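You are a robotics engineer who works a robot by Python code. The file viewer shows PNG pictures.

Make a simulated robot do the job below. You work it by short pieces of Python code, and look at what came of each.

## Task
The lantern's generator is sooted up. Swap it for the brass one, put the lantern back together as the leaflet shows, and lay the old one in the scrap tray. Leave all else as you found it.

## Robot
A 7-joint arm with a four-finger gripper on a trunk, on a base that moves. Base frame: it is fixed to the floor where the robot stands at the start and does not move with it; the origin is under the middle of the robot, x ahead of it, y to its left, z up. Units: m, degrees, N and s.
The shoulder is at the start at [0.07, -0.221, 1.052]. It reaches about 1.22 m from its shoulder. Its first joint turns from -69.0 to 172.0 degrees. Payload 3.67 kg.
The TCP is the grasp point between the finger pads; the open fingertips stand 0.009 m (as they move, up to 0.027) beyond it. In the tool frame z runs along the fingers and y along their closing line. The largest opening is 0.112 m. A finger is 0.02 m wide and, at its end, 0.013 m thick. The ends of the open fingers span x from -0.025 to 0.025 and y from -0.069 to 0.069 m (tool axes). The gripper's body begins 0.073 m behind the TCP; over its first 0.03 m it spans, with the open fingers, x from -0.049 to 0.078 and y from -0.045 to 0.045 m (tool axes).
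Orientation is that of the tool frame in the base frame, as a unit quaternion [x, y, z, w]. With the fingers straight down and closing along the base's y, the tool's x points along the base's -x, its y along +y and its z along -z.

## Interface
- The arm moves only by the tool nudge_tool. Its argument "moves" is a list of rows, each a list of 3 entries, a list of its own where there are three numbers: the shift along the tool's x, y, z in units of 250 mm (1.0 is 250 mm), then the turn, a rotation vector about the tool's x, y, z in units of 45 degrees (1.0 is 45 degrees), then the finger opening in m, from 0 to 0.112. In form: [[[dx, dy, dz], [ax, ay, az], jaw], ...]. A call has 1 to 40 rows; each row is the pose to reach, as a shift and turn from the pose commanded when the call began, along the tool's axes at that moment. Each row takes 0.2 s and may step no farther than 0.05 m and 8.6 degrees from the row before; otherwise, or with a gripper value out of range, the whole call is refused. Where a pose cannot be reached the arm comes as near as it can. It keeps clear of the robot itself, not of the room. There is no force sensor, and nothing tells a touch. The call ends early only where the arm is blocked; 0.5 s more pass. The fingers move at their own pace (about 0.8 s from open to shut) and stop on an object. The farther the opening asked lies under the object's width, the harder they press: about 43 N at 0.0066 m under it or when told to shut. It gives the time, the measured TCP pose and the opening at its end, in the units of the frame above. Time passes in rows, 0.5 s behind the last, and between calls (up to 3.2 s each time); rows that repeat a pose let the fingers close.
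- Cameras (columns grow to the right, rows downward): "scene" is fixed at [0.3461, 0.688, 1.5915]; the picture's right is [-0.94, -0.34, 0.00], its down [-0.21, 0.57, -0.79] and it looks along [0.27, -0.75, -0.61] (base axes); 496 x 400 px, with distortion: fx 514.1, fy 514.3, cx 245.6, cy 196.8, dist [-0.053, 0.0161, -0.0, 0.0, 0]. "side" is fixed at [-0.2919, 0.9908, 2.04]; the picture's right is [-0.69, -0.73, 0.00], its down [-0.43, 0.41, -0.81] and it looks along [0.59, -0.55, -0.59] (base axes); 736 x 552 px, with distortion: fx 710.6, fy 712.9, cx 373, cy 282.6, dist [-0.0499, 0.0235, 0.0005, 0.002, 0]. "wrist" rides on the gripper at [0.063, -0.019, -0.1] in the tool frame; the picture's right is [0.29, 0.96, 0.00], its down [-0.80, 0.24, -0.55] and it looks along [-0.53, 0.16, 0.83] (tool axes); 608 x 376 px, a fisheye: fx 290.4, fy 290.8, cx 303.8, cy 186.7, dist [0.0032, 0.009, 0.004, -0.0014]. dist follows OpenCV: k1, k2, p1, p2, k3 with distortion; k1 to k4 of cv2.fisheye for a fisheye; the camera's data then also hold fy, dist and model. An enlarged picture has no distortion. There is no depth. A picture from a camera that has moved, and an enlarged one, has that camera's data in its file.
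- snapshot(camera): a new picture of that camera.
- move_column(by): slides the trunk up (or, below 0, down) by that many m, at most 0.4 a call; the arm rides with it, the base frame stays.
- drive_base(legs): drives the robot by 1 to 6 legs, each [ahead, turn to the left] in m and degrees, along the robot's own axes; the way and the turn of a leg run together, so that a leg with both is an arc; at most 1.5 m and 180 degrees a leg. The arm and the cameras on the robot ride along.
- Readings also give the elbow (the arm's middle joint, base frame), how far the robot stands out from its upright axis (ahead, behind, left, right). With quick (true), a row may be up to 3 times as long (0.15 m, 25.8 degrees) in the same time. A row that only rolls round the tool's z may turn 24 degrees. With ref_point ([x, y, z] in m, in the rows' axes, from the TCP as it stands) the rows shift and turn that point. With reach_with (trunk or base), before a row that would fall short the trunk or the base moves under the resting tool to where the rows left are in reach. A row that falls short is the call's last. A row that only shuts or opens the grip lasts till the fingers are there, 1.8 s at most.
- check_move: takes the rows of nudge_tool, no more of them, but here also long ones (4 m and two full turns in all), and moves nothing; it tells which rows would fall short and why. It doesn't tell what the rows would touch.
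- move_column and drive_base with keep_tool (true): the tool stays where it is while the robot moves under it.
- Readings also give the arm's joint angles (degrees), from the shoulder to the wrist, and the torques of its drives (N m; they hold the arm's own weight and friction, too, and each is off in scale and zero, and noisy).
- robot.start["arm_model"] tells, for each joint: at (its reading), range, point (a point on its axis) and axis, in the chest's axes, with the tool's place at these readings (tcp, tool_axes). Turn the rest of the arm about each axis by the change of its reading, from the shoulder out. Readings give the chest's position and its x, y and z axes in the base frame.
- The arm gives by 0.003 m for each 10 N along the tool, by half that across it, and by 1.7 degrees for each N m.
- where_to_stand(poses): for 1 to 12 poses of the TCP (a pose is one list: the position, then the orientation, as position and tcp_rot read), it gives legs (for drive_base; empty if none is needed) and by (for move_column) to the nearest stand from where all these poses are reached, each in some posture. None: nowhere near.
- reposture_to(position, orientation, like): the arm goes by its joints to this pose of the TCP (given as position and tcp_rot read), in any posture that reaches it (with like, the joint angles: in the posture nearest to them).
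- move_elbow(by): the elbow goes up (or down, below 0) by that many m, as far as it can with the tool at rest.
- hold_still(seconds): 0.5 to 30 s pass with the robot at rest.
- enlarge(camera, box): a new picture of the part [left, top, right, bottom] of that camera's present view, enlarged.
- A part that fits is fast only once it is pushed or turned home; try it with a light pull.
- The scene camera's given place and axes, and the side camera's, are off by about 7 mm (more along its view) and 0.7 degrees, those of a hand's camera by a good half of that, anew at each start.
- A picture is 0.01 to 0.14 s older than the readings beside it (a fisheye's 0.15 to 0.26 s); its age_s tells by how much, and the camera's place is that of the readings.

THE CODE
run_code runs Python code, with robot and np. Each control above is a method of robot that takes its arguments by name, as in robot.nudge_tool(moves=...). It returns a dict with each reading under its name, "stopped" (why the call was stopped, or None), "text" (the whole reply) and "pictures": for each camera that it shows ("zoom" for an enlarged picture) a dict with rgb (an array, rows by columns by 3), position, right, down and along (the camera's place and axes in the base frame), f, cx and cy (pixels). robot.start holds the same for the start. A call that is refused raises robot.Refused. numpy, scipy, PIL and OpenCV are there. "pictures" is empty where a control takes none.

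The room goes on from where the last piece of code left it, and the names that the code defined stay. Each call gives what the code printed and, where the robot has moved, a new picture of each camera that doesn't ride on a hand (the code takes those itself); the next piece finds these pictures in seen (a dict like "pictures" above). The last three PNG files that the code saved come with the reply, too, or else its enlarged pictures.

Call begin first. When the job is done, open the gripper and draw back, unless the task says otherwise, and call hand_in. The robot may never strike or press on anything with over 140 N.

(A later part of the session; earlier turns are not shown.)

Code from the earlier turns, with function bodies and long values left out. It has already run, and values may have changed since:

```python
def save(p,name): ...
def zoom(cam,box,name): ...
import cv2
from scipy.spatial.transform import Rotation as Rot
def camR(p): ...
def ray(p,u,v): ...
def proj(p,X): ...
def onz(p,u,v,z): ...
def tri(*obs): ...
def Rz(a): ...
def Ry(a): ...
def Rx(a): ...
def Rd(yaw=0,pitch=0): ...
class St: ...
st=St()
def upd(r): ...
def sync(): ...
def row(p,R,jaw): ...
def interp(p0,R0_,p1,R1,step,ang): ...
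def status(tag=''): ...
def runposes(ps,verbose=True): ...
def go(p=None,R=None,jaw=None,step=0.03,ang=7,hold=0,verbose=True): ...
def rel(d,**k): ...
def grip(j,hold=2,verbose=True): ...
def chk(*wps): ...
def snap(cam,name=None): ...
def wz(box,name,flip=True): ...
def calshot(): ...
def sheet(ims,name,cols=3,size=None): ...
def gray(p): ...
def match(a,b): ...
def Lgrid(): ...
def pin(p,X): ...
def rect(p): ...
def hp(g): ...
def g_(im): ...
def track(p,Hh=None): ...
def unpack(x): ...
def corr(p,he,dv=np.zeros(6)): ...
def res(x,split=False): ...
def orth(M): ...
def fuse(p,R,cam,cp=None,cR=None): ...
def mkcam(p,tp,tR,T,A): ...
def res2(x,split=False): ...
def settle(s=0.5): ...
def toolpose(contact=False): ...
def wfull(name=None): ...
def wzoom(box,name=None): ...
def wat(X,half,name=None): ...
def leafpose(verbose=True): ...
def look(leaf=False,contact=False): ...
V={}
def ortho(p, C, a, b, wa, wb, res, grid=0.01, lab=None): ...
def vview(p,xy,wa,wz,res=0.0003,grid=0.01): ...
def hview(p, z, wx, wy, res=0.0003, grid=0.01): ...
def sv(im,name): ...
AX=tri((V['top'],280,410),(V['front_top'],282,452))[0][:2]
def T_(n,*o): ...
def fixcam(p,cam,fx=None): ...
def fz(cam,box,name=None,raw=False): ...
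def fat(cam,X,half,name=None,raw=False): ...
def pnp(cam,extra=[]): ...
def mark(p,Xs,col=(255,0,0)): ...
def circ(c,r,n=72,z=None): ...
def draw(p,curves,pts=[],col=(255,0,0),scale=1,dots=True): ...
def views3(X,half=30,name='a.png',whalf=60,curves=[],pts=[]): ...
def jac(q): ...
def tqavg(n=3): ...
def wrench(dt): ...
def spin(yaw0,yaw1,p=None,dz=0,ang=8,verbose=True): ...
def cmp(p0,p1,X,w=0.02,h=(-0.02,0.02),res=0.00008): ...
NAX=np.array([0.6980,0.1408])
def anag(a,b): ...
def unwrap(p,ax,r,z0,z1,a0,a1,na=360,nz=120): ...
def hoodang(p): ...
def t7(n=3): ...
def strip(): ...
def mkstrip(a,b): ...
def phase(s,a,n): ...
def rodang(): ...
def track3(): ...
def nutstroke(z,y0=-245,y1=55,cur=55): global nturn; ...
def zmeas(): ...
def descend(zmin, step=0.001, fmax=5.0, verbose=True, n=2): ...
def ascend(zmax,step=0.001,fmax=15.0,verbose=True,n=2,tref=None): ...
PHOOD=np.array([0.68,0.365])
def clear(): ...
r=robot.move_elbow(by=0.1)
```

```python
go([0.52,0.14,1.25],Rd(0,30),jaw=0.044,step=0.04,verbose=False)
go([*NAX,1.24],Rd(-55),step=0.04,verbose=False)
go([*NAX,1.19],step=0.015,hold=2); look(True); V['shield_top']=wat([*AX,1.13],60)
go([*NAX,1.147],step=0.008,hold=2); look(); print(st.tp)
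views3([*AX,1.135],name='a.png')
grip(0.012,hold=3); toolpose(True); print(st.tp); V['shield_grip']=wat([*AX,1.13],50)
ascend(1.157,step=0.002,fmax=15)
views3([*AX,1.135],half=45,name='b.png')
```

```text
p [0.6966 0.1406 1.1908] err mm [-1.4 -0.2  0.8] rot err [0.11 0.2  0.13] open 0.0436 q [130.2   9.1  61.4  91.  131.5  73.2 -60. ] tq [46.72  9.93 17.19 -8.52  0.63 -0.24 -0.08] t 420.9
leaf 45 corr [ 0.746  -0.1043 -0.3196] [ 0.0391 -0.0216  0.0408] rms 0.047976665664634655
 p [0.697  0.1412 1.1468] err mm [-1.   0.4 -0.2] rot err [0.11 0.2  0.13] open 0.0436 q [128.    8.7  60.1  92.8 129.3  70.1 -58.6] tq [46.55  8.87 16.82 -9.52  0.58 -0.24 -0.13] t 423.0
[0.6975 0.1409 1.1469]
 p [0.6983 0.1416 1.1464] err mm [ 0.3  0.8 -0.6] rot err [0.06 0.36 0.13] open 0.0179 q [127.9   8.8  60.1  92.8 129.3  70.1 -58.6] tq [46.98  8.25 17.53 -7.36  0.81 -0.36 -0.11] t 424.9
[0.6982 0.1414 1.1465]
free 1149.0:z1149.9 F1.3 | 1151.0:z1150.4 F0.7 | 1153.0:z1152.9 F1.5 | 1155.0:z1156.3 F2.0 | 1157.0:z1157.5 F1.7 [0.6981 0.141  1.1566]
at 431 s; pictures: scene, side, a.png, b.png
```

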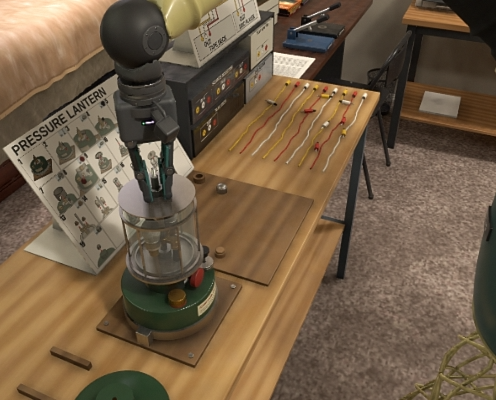

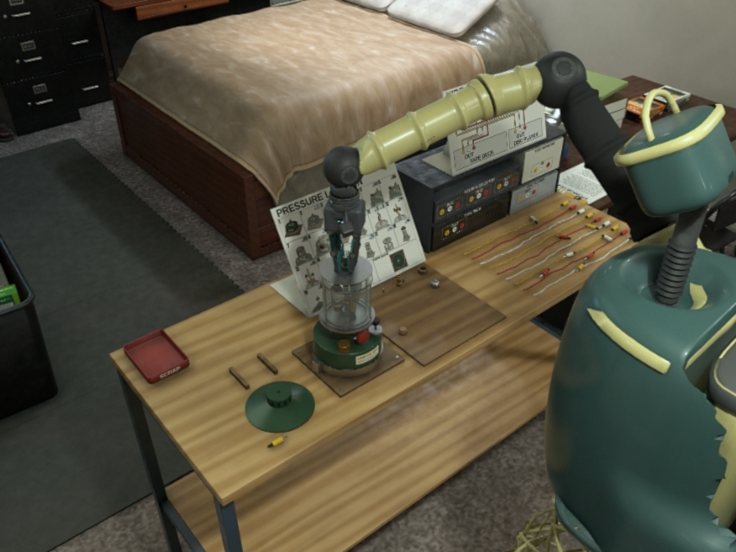

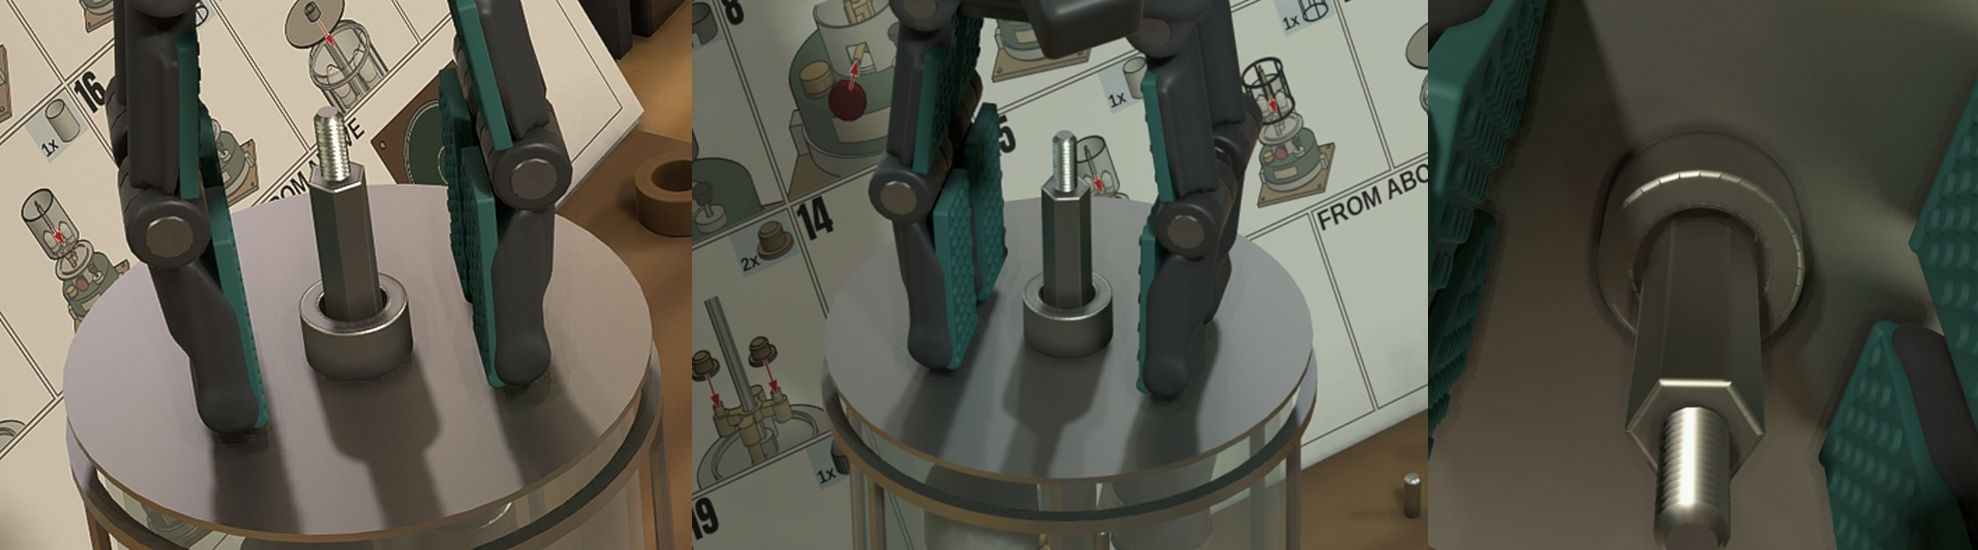

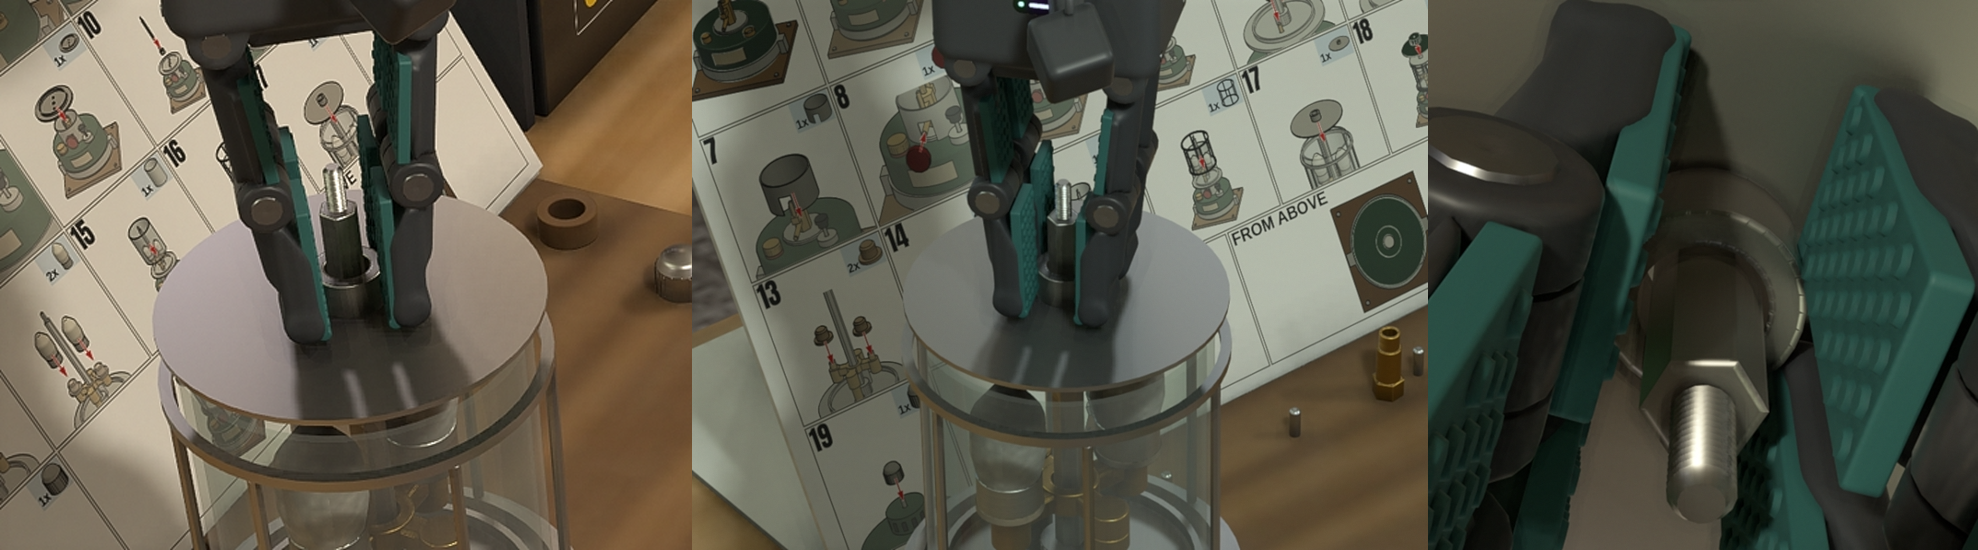

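```python
go([*NAX,1.215],step=0.004,verbose=False); go([*NAX,1.245],step=0.01)
PSH=np.array([0.735,-0.10])
go([*PSH,1.245],step=0.03,verbose=False); go([*PSH,0.94],step=0.03,verbose=False); go([*PSH,0.905],step=0.008,hold=1)
descend(0.893)
views3([*PSH,0.88],half=45,name='a.png')
```

```text
p [0.6978 0.1397 1.2465] err mm [-0.2 -1.1  1.5] rot err [0.11 0.2  0.13] open 0.0179 q [132.1   9.5  63.8  88.1 133.3  78.  -61.3] tq [46.18  9.91 16.73 -9.76  0.56 -0.35 -0.09] t 435.7
 p [ 0.7341 -0.0989  0.9054] err mm [-0.9  1.1  0.4] rot err [0.11 0.2  0.13] open 0.0179 q [115.4  27.2  45.7 102.9 108.8  55.7 -64.3] tq [50.04 -0.26 18.55 -3.12  0.5  -0.31 -0.17] t 442.2
contact 904.0:z903.9 F-0.3 | 903.0:z903.5 F-0.2 | 902.0:z902.4 F-0.1 | 901.0:z901.7 F-0.7 | 900.0:z900.7 F-0.3 | 899.0:z900.7 F1.8 | 898.0:z900.7 F3.4 | 897.0:z900.7 F5.7 [ 0.7349 -0.1005  0.9007]
at 451 s; pictures: scene, side, a.png
```

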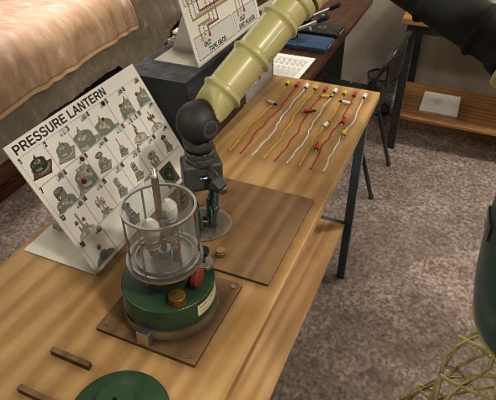

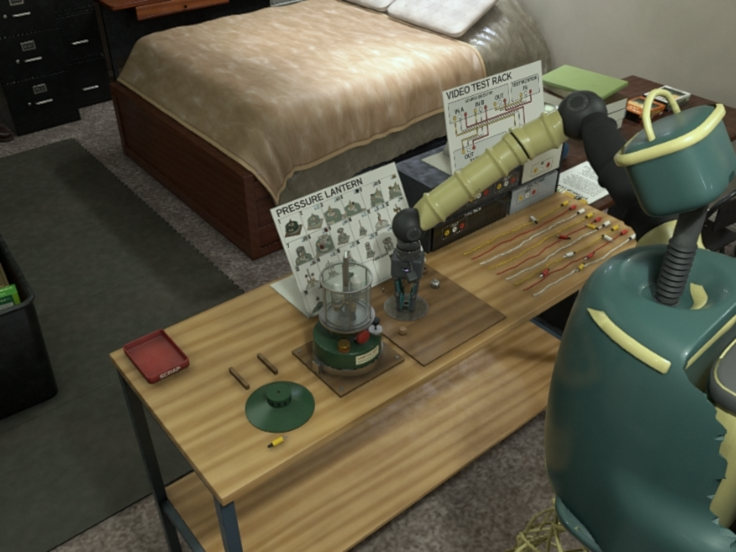

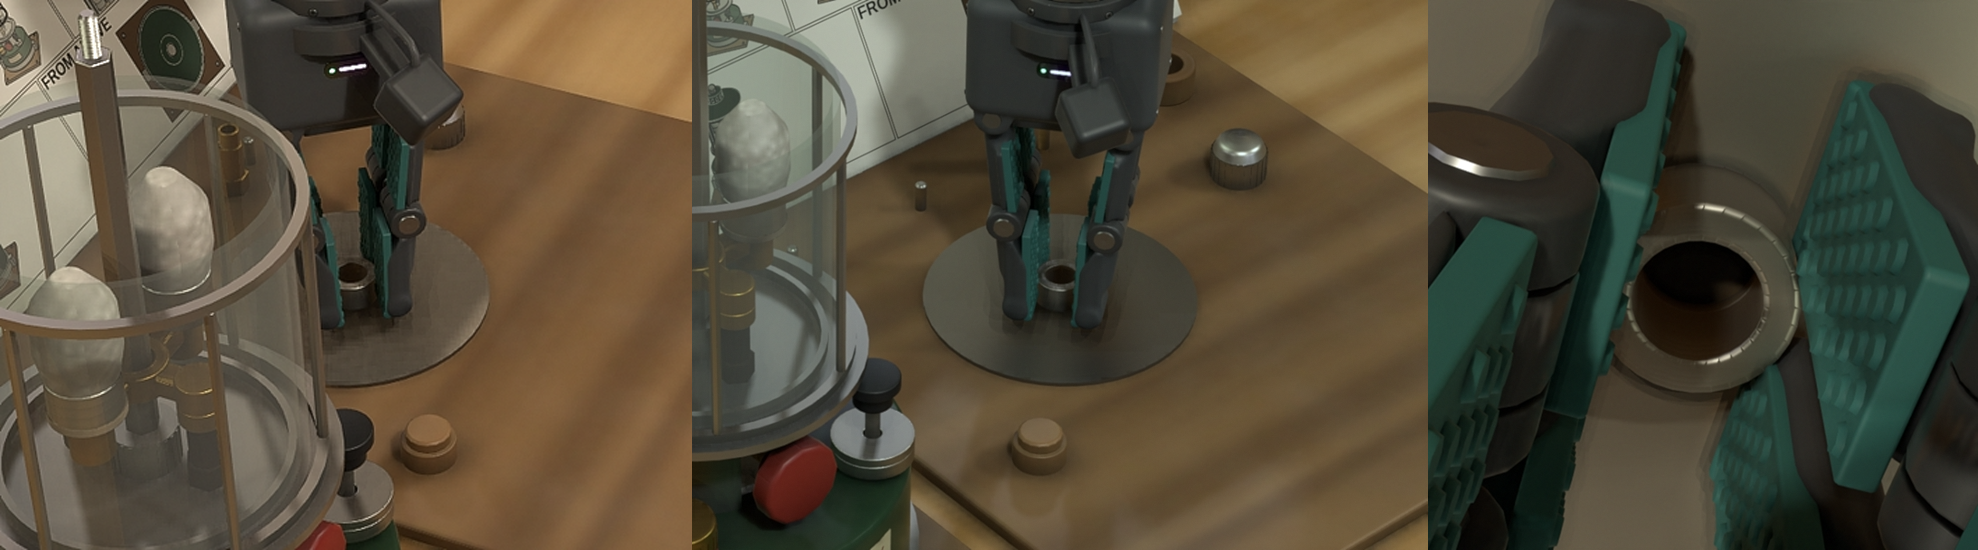

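```python
go([*PSH,0.9003],step=0.002,verbose=False); grip(0.044,hold=3,verbose=False)
go([*PSH,0.96],step=0.015,verbose=False); look(); V['shpark']=wat([*PSH,0.88],50)
go([*PSH,1.23],step=0.04,verbose=False)
go([0.725,0.156,1.23],Rd(0,0),jaw=0.112,step=0.04,hold=1); look(True)
V['in_top']=wat([*AX,1.05],85,'c.png')
cs=[circ([*AX,1.105],0.061,120),circ([*AX,1.105],0.057,120),circ([*AX,1.115],0.055,120)]
sheet([hview(V['in_top'],z,(AX[0]-0.075,AX[0]+0.075),(AX[1]-0.075,AX[1]+0.075),0.00018) for z in (1.105,0.993)],'a.png',2)
V['open_scene']=fat('scene',[*AX,1.06],65); V['open_side']=fat('side',[*AX,1.06],50)
sheet([draw(V['open_scene'],cs,scale=2),draw(V['open_side'],cs,scale=788/550)],'b.png',2)
```

```text
p [0.7252 0.1554 1.2299] err mm [ 0.2 -0.6 -0.1] rot err [ 0.11 -0.34  0.  ] open 0.1121 q [ 124.1    9.4   71.2   83.9  124.8   83.1 -113.4] tq [48.81  8.93 18.86 -7.45  0.52 -0.2  -0.13] t 458.6
leaf 34 corr [-0.5115  0.0637  0.1319] [-0.0834  0.0368 -0.0231] rms 0.08286113720216952
at 459 s; pictures: scene, side, c.png, a.png
```

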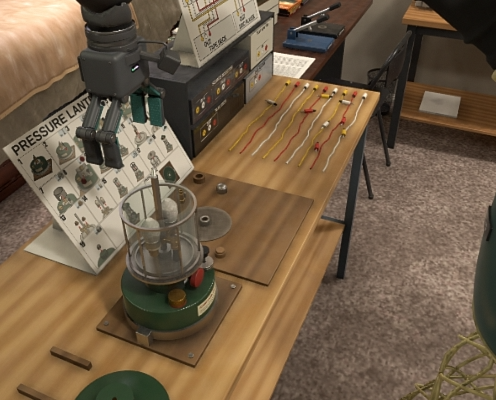

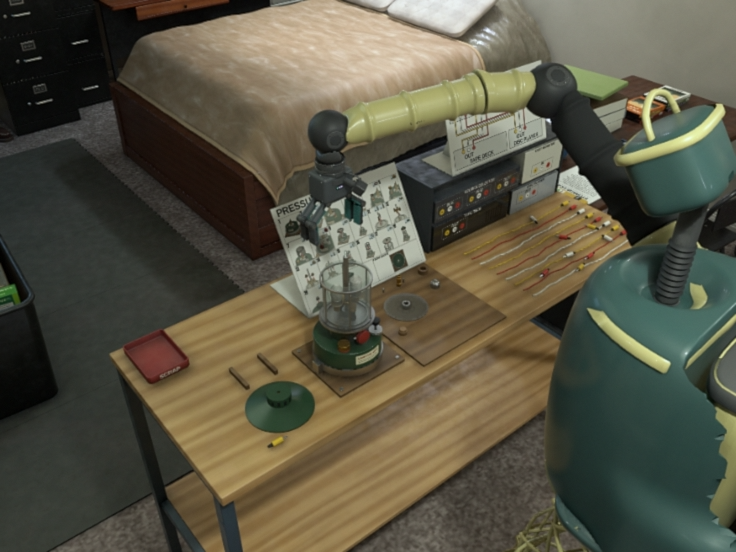

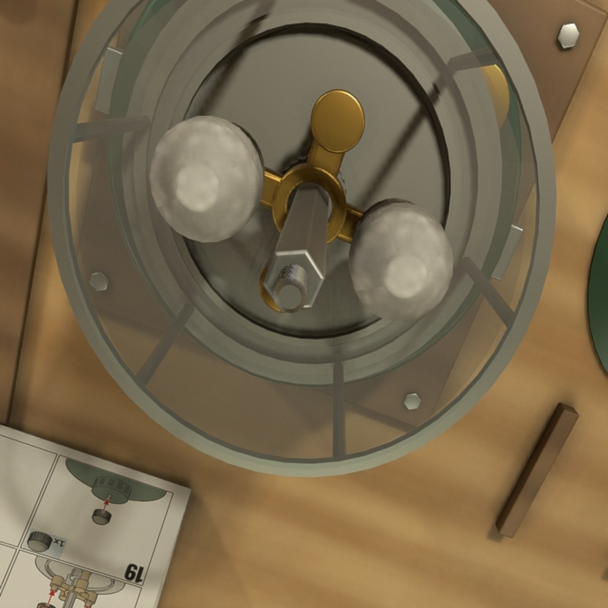

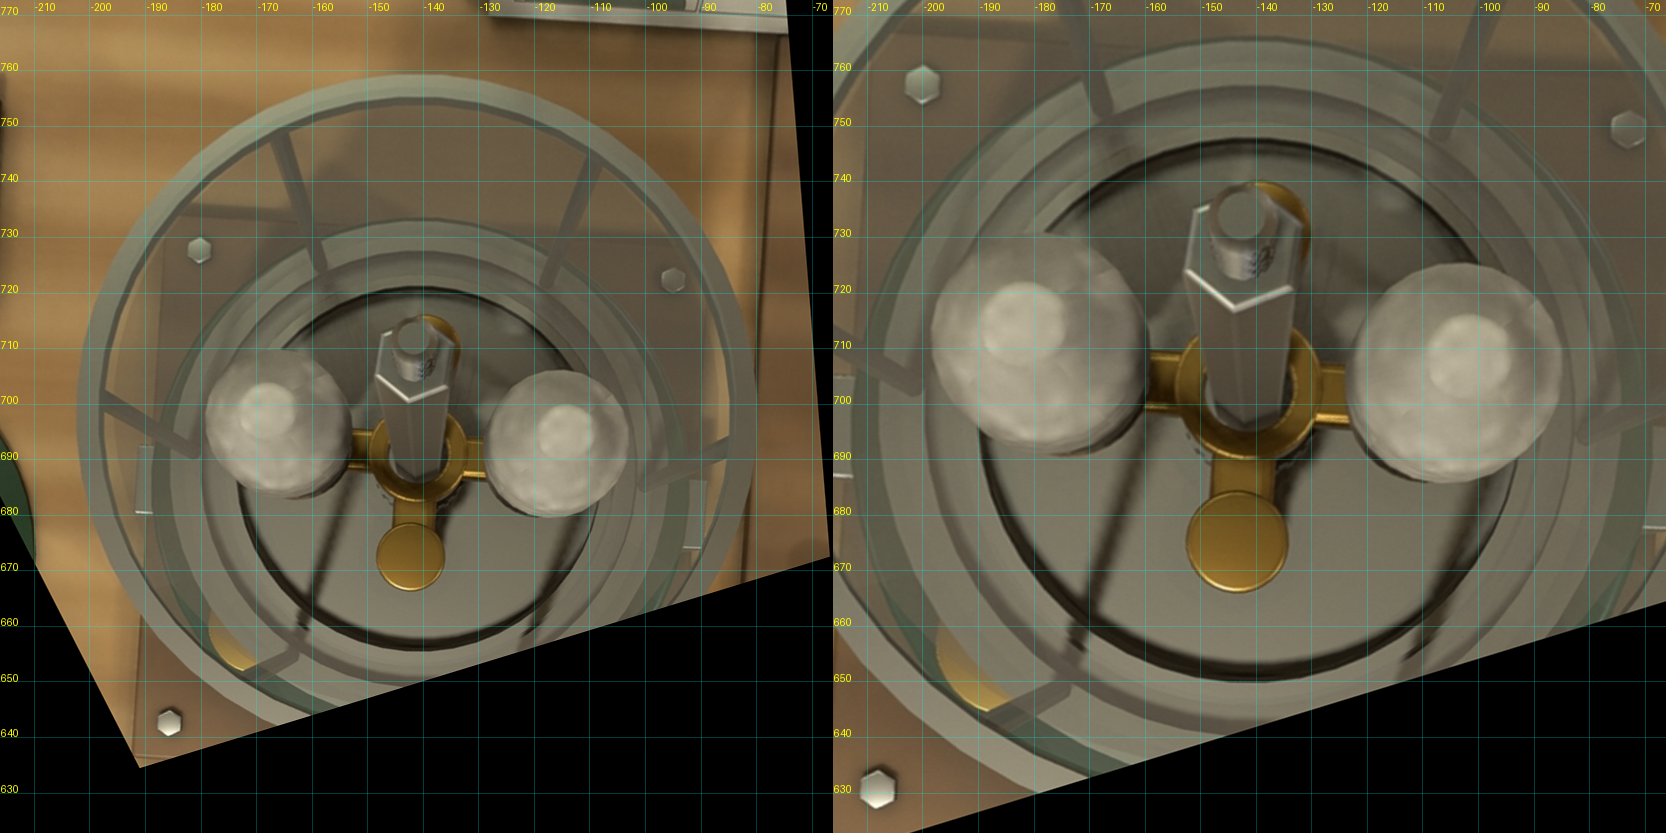

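```python
AX=np.array([0.6978,0.1409]); LY=-3.6
fw=np.array([np.cos(np.radians(LY)),np.sin(np.radians(LY))]); lf=np.array([-fw[1],fw[0]])
GP=AX-0.0527*fw
go([*GP,1.23],Rd(LY-90),jaw=0.034,step=0.03,verbose=False)
go([*GP,1.155],step=0.015,hold=1); look(); views3([*GP,1.12],half=40,whalf=80,name='a.png')
```

```text
p [0.6443 0.1437 1.155 ] err mm [-0.9 -0.5  0. ] rot err [-0.08 -0.08  0.28] open 0.0341 q [137.8   5.4  53.   99.7 139.   62.1 -21.8] tq [42.9  11.37 14.47 -9.17  0.52 -0.34 -0.07] t 463.8
at 464 s; pictures: scene, side, a.png
```

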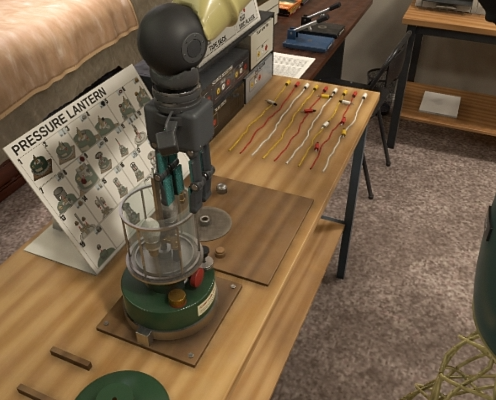

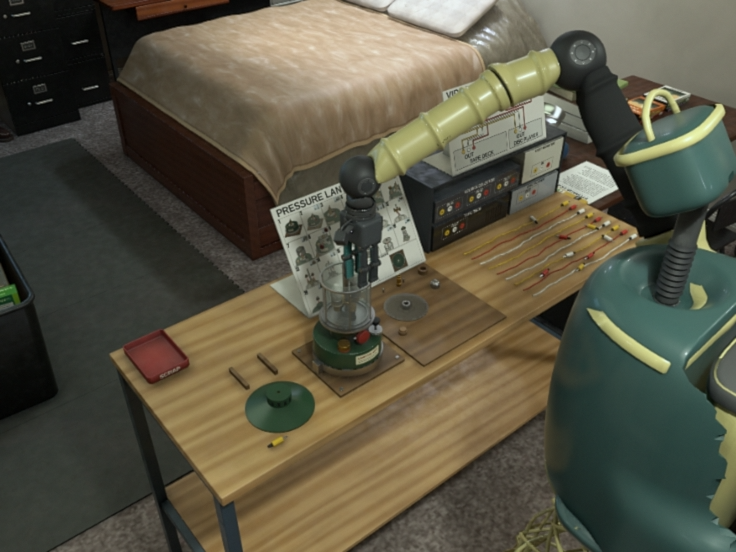

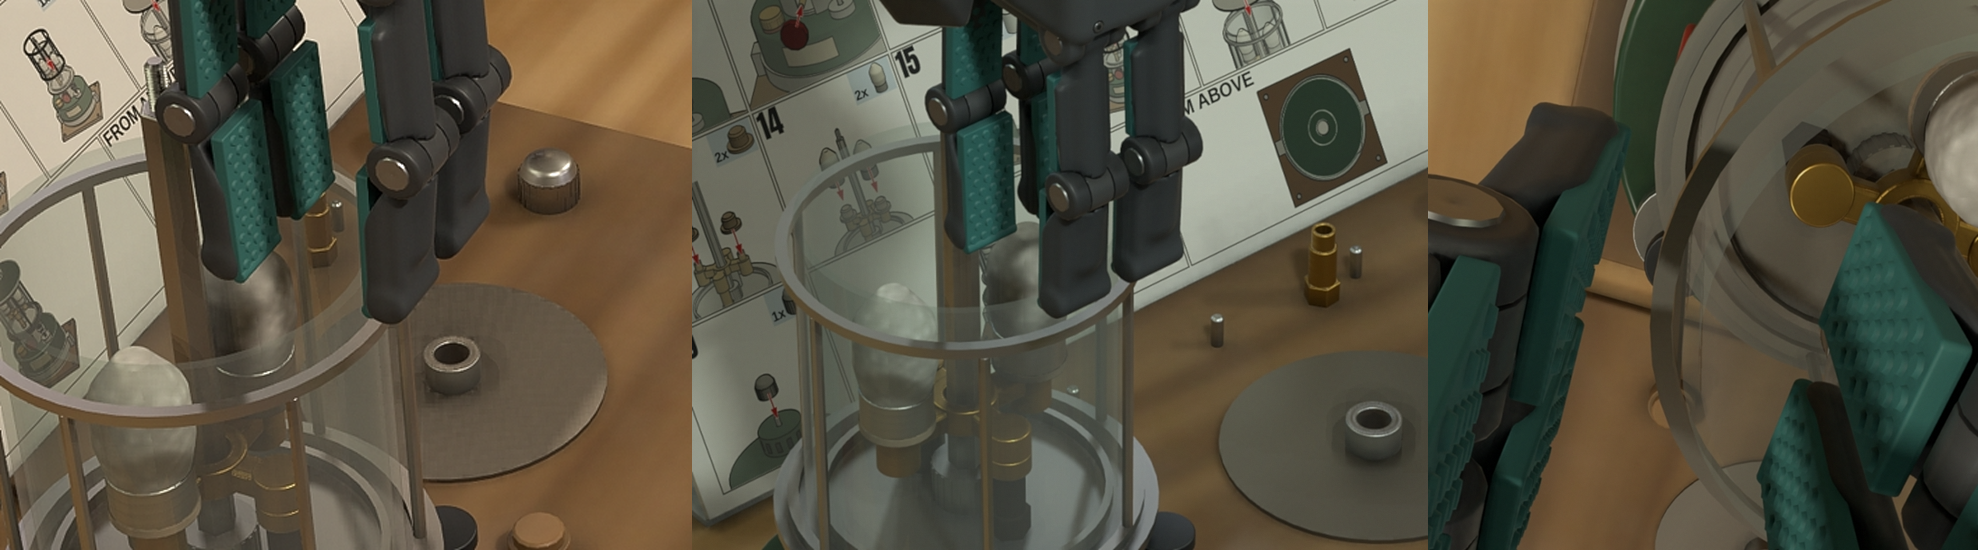

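```python
def enh(im):
    lab=cv2.cvtColor(np.asarray(im),cv2.COLOR_RGB2LAB); lab[...,0]=cv2.createCLAHE(4.0,(6,6)).apply(lab[...,0]); return cv2.cvtColor(lab,cv2.COLOR_LAB2RGB)
c=st.v3[2]
sheet([enh(hview(c,z,(0.63,0.67),(0.12,0.18),0.0001,0.005)) for z in (1.115,1.105)],'b.png',2)
go([*GP,1.135],jaw=0.028,step=0.006,verbose=False)
descend(1.115,step=0.004)
look(); views3([*GP,1.11],half=40,whalf=80,name='a.png')
```

```text
no contact 1131.0:z1132.3 F0.3 | 1127.0:z1127.6 F0.5 | 1123.0:z1122.7 F0.8 | 1119.0:z1120.5 F0.5 | 1115.0:z1116.8 F0.8 [0.6457 0.1431 1.1159]
at 474 s; pictures: scene, side, b.png, a.png
```

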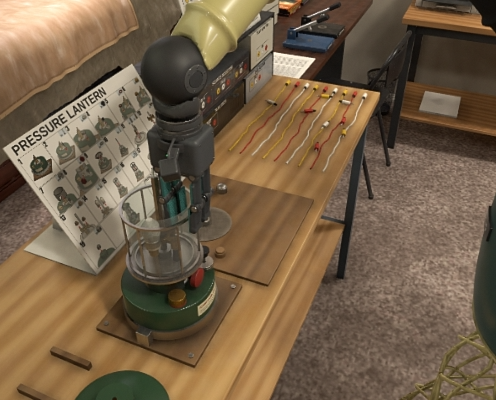

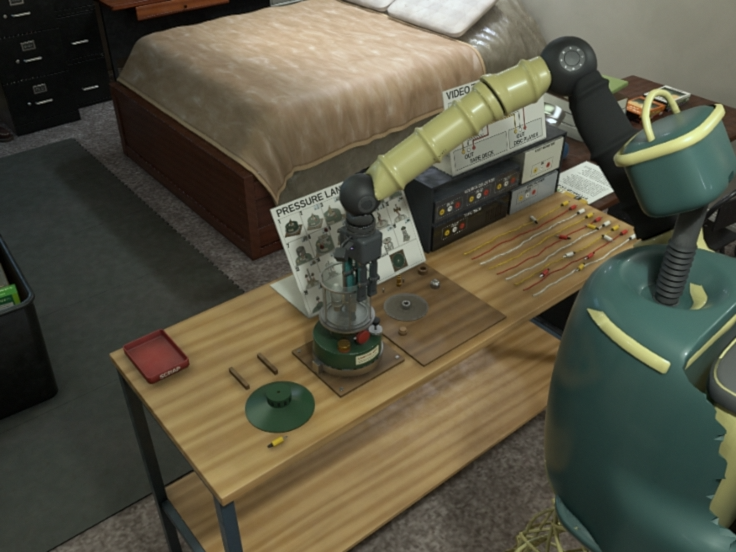

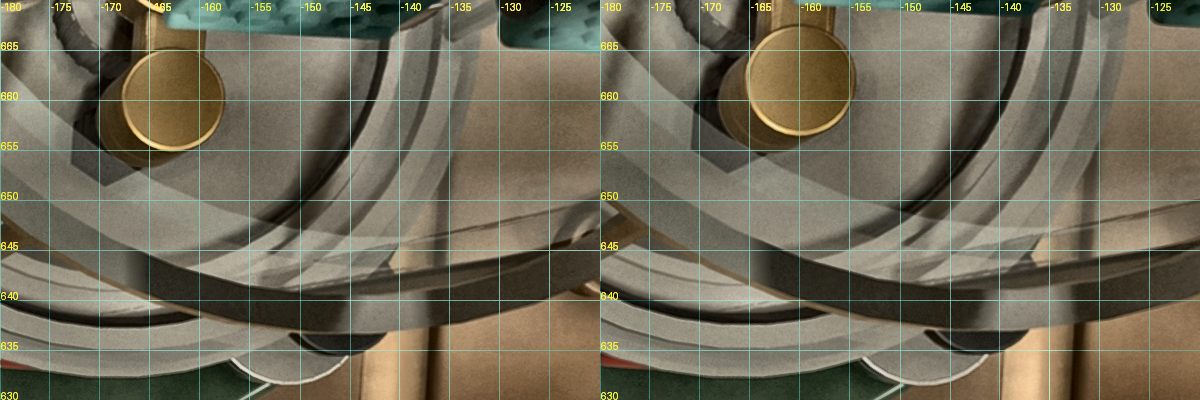

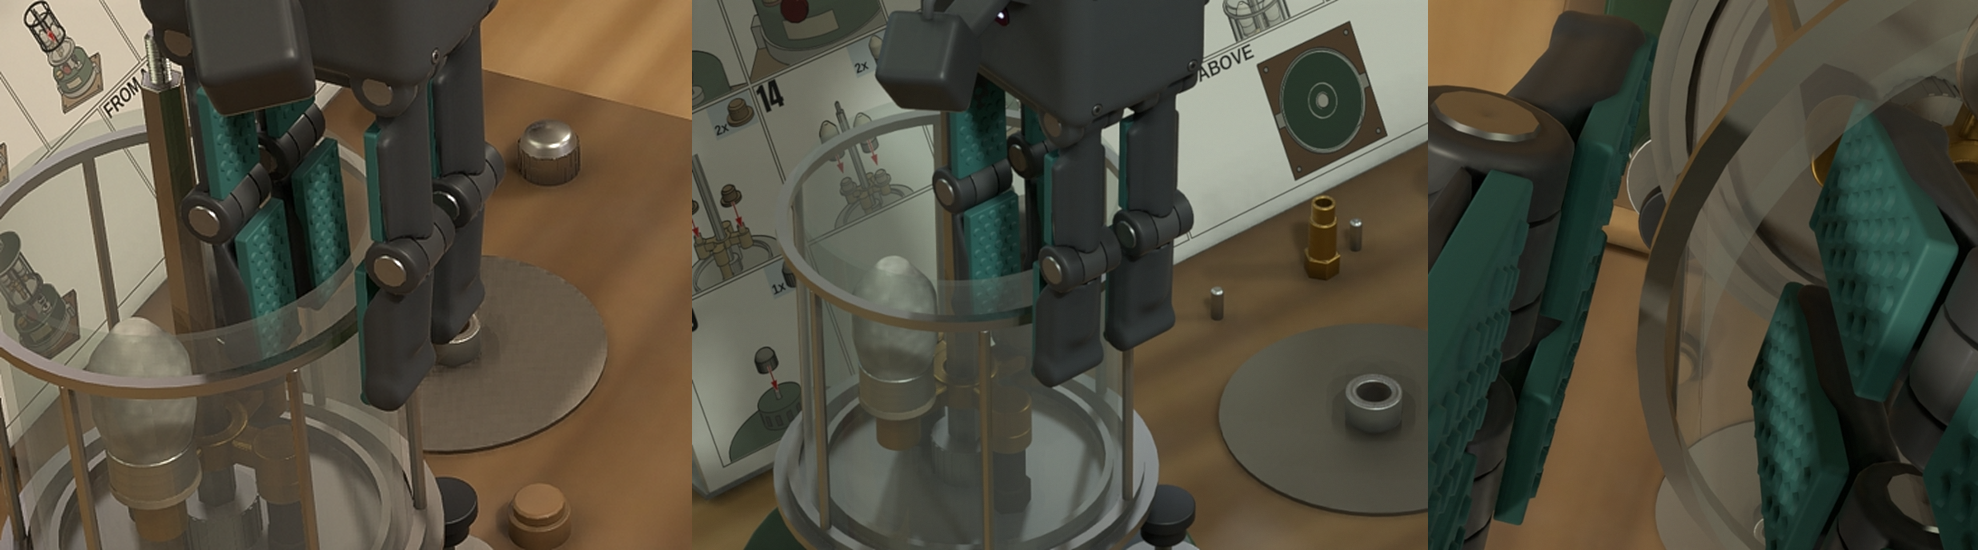

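```python
GP=AX-0.0519*fw
go([*GP,1.115],verbose=False); tq0=tqavg()
for j in [0.019,0.014,0.010,0.006]:
    grip(j,hold=1,verbose=False); print(j,st.open,st.p,wrench(tqavg(2)-tq0))
toolpose(True); GG=(st.tp.copy(),st.tR.copy()); print(GG)
V['cg_scene']=fat('scene',[*AX,1.06],65); V['cg_side']=fat('side',[*AX,1.06],50); V['cg_w']=wzoom([150,0,450,280])
ascend(1.123,step=0.002,fmax=15)
a=fat('scene',[*AX,1.06],65); b=fat('side',[*AX,1.06],50)
sheet([cv2.resize(anag(V['open_scene'],V['cg_scene']),(692,550)),anag(V['open_side'],V['cg_side'])],'a.png',2)
sheet([cv2.resize(a['rgb'],(692,550)),b['rgb']],'b.png',2)
```

```text
0.019 0.0194 [0.6462 0.1428 1.1166] [ 0.0571  0.2532 -0.3934 -0.017   0.0533  0.0284]
0.014 0.0139 [0.6463 0.1434 1.1173] [ 0.2705 -0.4077  0.3224  0.1499  0.1181 -0.0299]
0.01 0.0118 [0.6458 0.1438 1.1164] [ 0.033  -0.2665 -0.3871  0.0818 -0.0056 -0.026 ]
0.006 0.0118 [0.6459 0.1437 1.1164] [-0.0216  0.017  -0.6036 -0.0037  0.1266 -0.029 ]
(array([0.6463, 0.1434, 1.1165]), array([[ 0.0568,  0.9983,  0.0114],
       [ 0.9984, -0.0568,  0.0005],
       [ 0.0012,  0.0113, -0.9999]]))
free 1117.0:z1117.0 F2.7 | 1119.0:z1118.1 F3.8 | 1121.0:z1120.5 F4.1 | 1123.0:z1121.3 F3.9 [0.6474 0.1434 1.1214]
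at 492 s; pictures: scene, side, a.png, b.png
```

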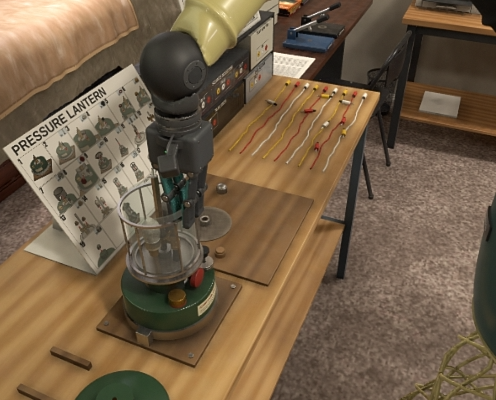

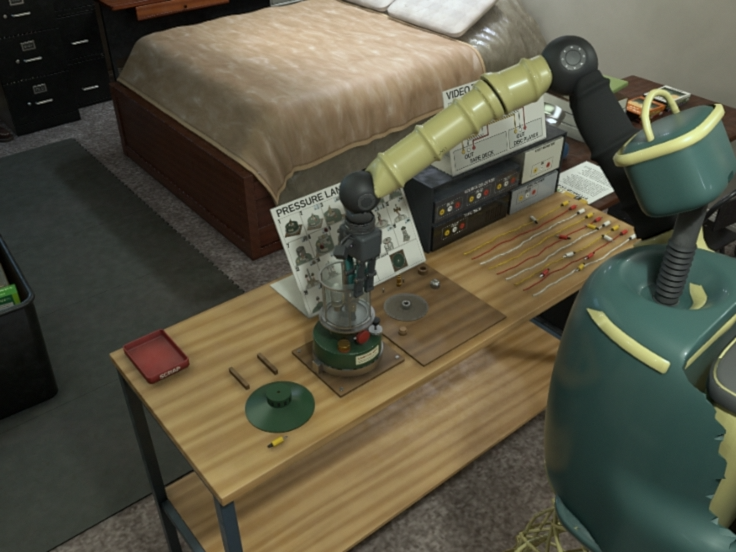

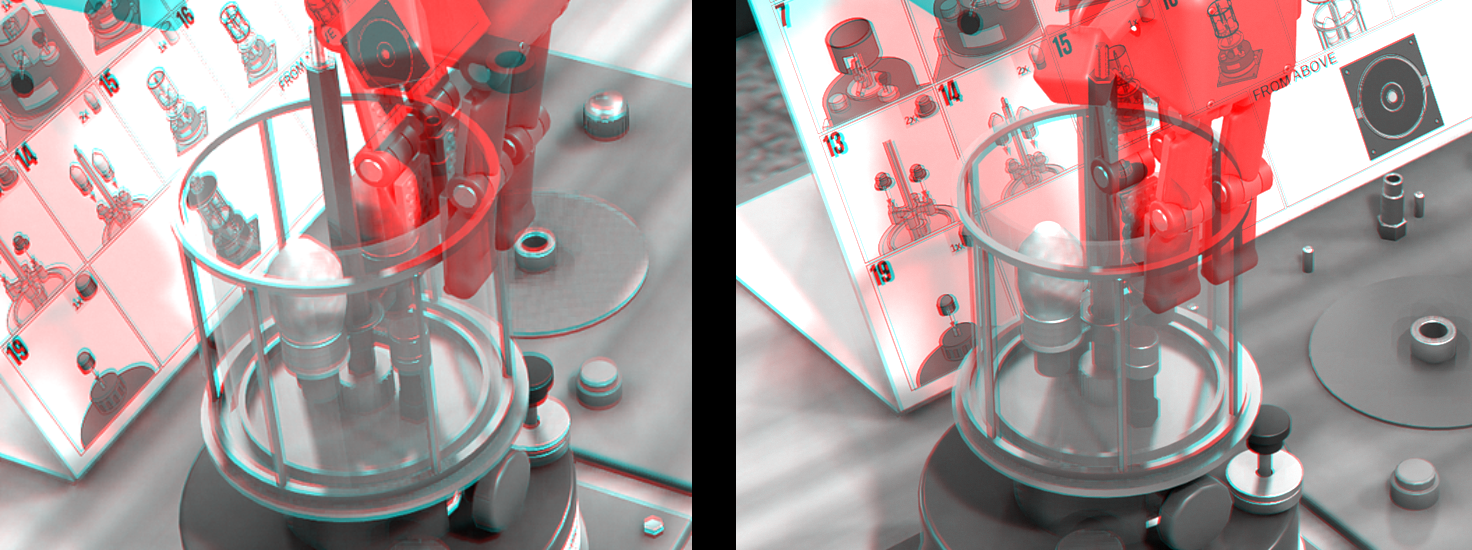

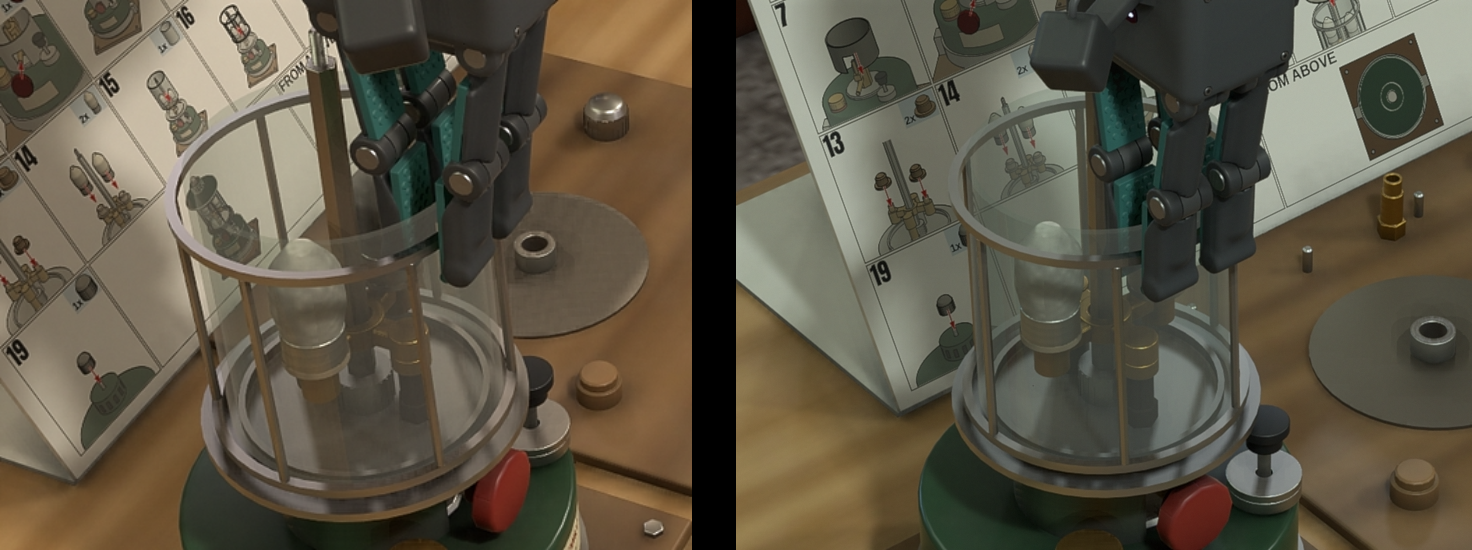

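```python
go([*GP,1.137],step=0.003,hold=1); look(contact=True)
a=fat('scene',[*AX,1.07],60); b=fat('side',[*AX,1.07],45)
dz=st.tp[2]-GG[0][2]; print(dz,st.tp,st.tR[:,2],st.open)
cs=[circ([*AX,1.105+dz],0.061,120),circ([*AX,0.996+dz],0.061,120),circ([*AX,0.992+dz],0.061,120)]
sv(draw(a,cs,scale=2),'a.png'); sv(draw(b,cs,scale=1.5),'b.png')
cs=[circ([*AX,1.105],0.061,120),circ([*AX,0.996],0.061,120),circ([*AX,0.992],0.061,120),circ([*AX,0.992],0.066,120)]
sv(draw(V['open_side'],cs,scale=1.5),'c.png')
```

```text
p [0.6471 0.1438 1.1361] err mm [ 1.1 -0.4 -0.9] rot err [0.08 0.08 0.36] open 0.0116 q [137.    4.8  52.  100.2 138.7  60.3 -21.8] tq [ 44.75  12.48  15.14 -11.27   0.57  -0.16  -0.19] t 493.6
0.01913533289244218 [0.647  0.1432 1.1357] [-0.0006  0.0024 -1.    ] 0.0116
at 494 s; pictures: scene, side, a.png, b.png, c.png
```

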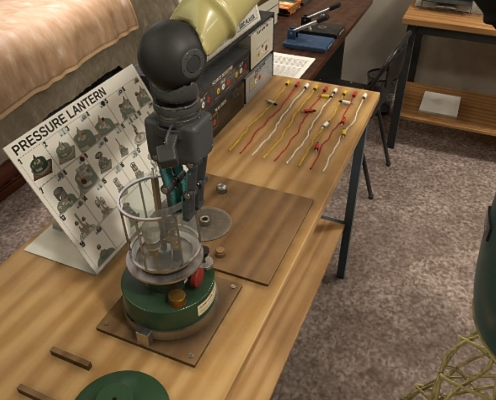

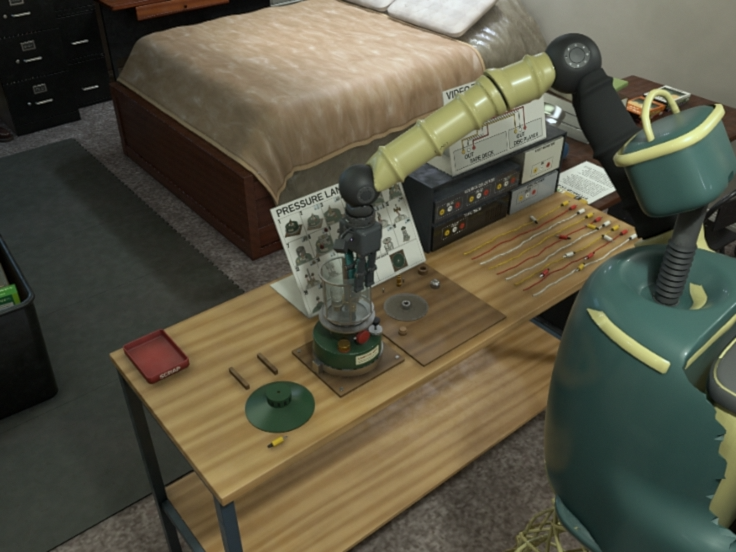

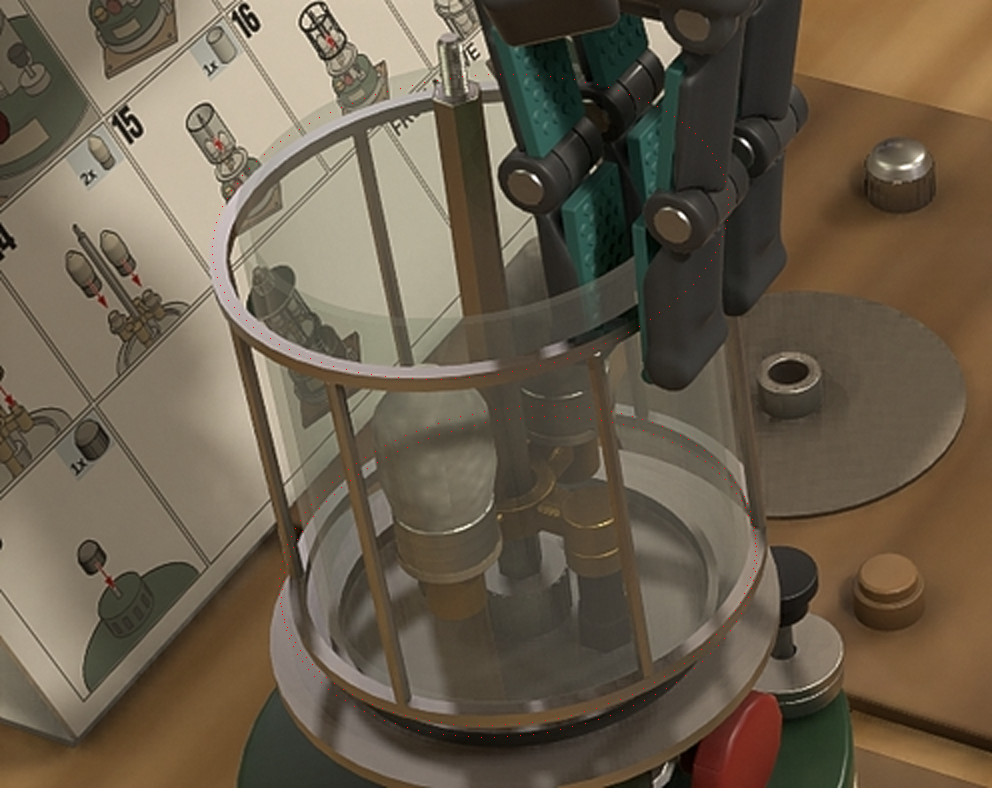

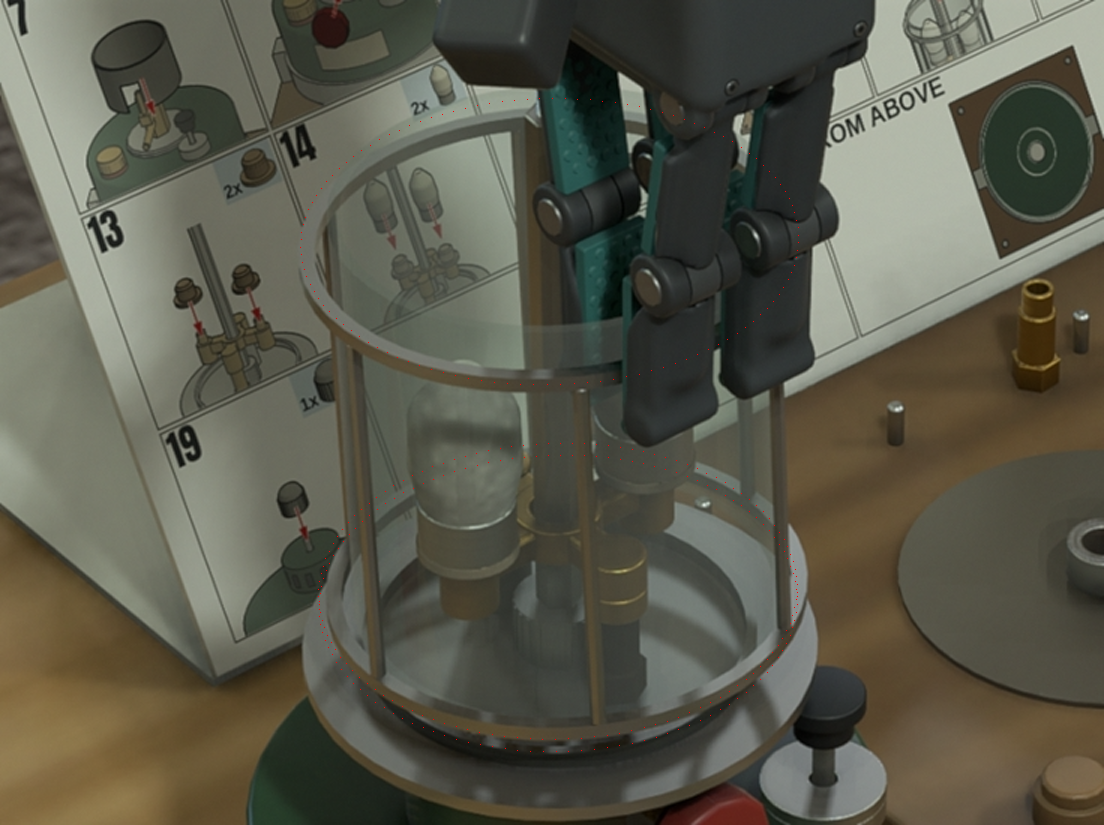

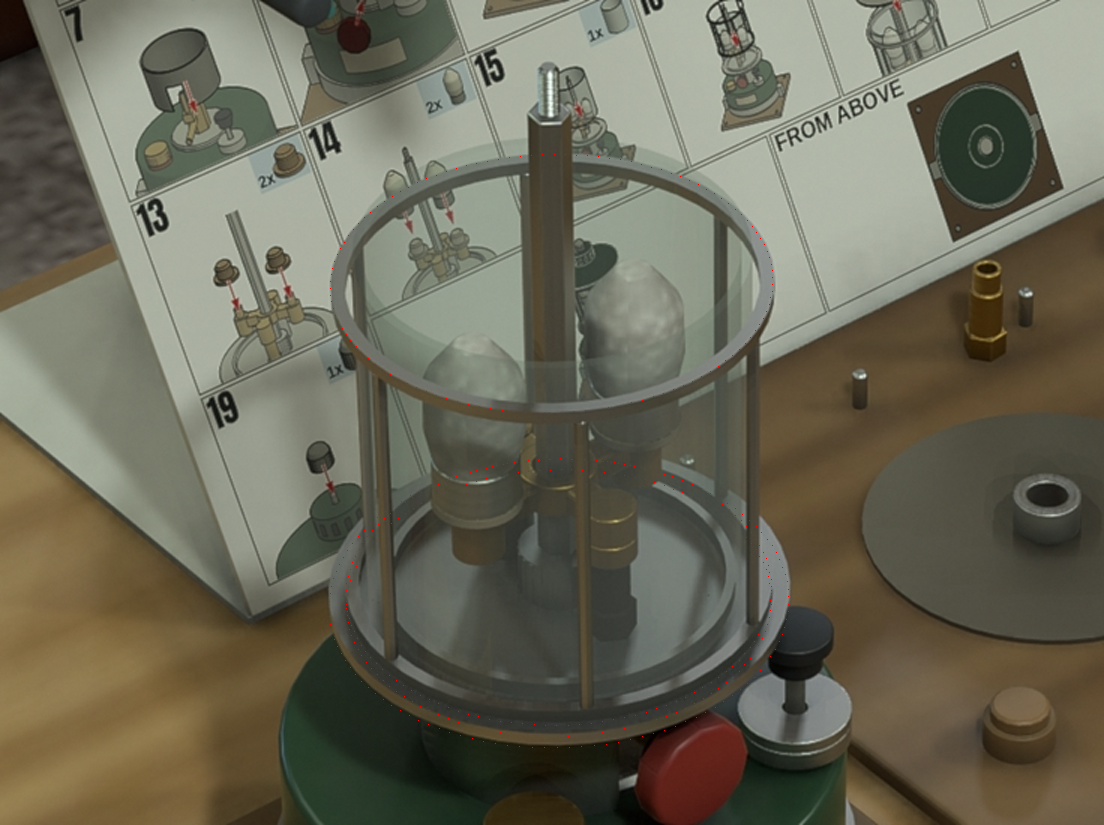

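```python
def tiltR(ang,R=None):
    # turn about the lantern's left axis; ang>0 swings what hangs below toward +x
    return Rot.from_rotvec(-np.radians(ang)*np.r_[lf,0]).as_matrix()@(Rd(LY-90) if R is None else R)
go([*(GP-0.001*fw),1.145],tiltR(2.5),step=0.003,ang=1,hold=1); look(contact=True)
def cageview(name):
    C0=np.r_[st.tp[:2]+0.0535*fw,st.tp[2]-0.0115]
    a=fat('scene',C0-[0,0,0.05],65); b=fat('side',C0-[0,0,0.05],48)
    cs=[circ(C0,0.061,120),circ(C0-[0,0,0.109],0.061,120)]
    sheet([draw(a,cs,scale=1.8),draw(b,cs,scale=709/550)],name,2); return a,b
cageview('a.png')
go([*(GP-0.001*fw),1.19],step=0.005,hold=1); look(contact=True); cageview('b.png');
```

```text
p [0.6445 0.1439 1.144 ] err mm [-0.5 -0.3 -1. ] rot err [0.09 0.55 0.28] open 0.0116 q [138.4   4.7  51.9 101.2 137.6  59.2 -20.6] tq [ 44.57  12.8   14.57 -10.61   0.43  -0.11  -0.13] t 495.3
 p [0.6443 0.1437 1.1903] err mm [-0.7 -0.5  0.3] rot err [0.17 0.47 0.28] open 0.0116 q [140.6   5.6  53.4  99.2 139.9  63.2 -22.3] tq [ 42.72  12.28  14.84 -11.21   0.37  -0.36  -0.14] t 498.0
at 498 s; pictures: scene, side, a.png, b.png
```

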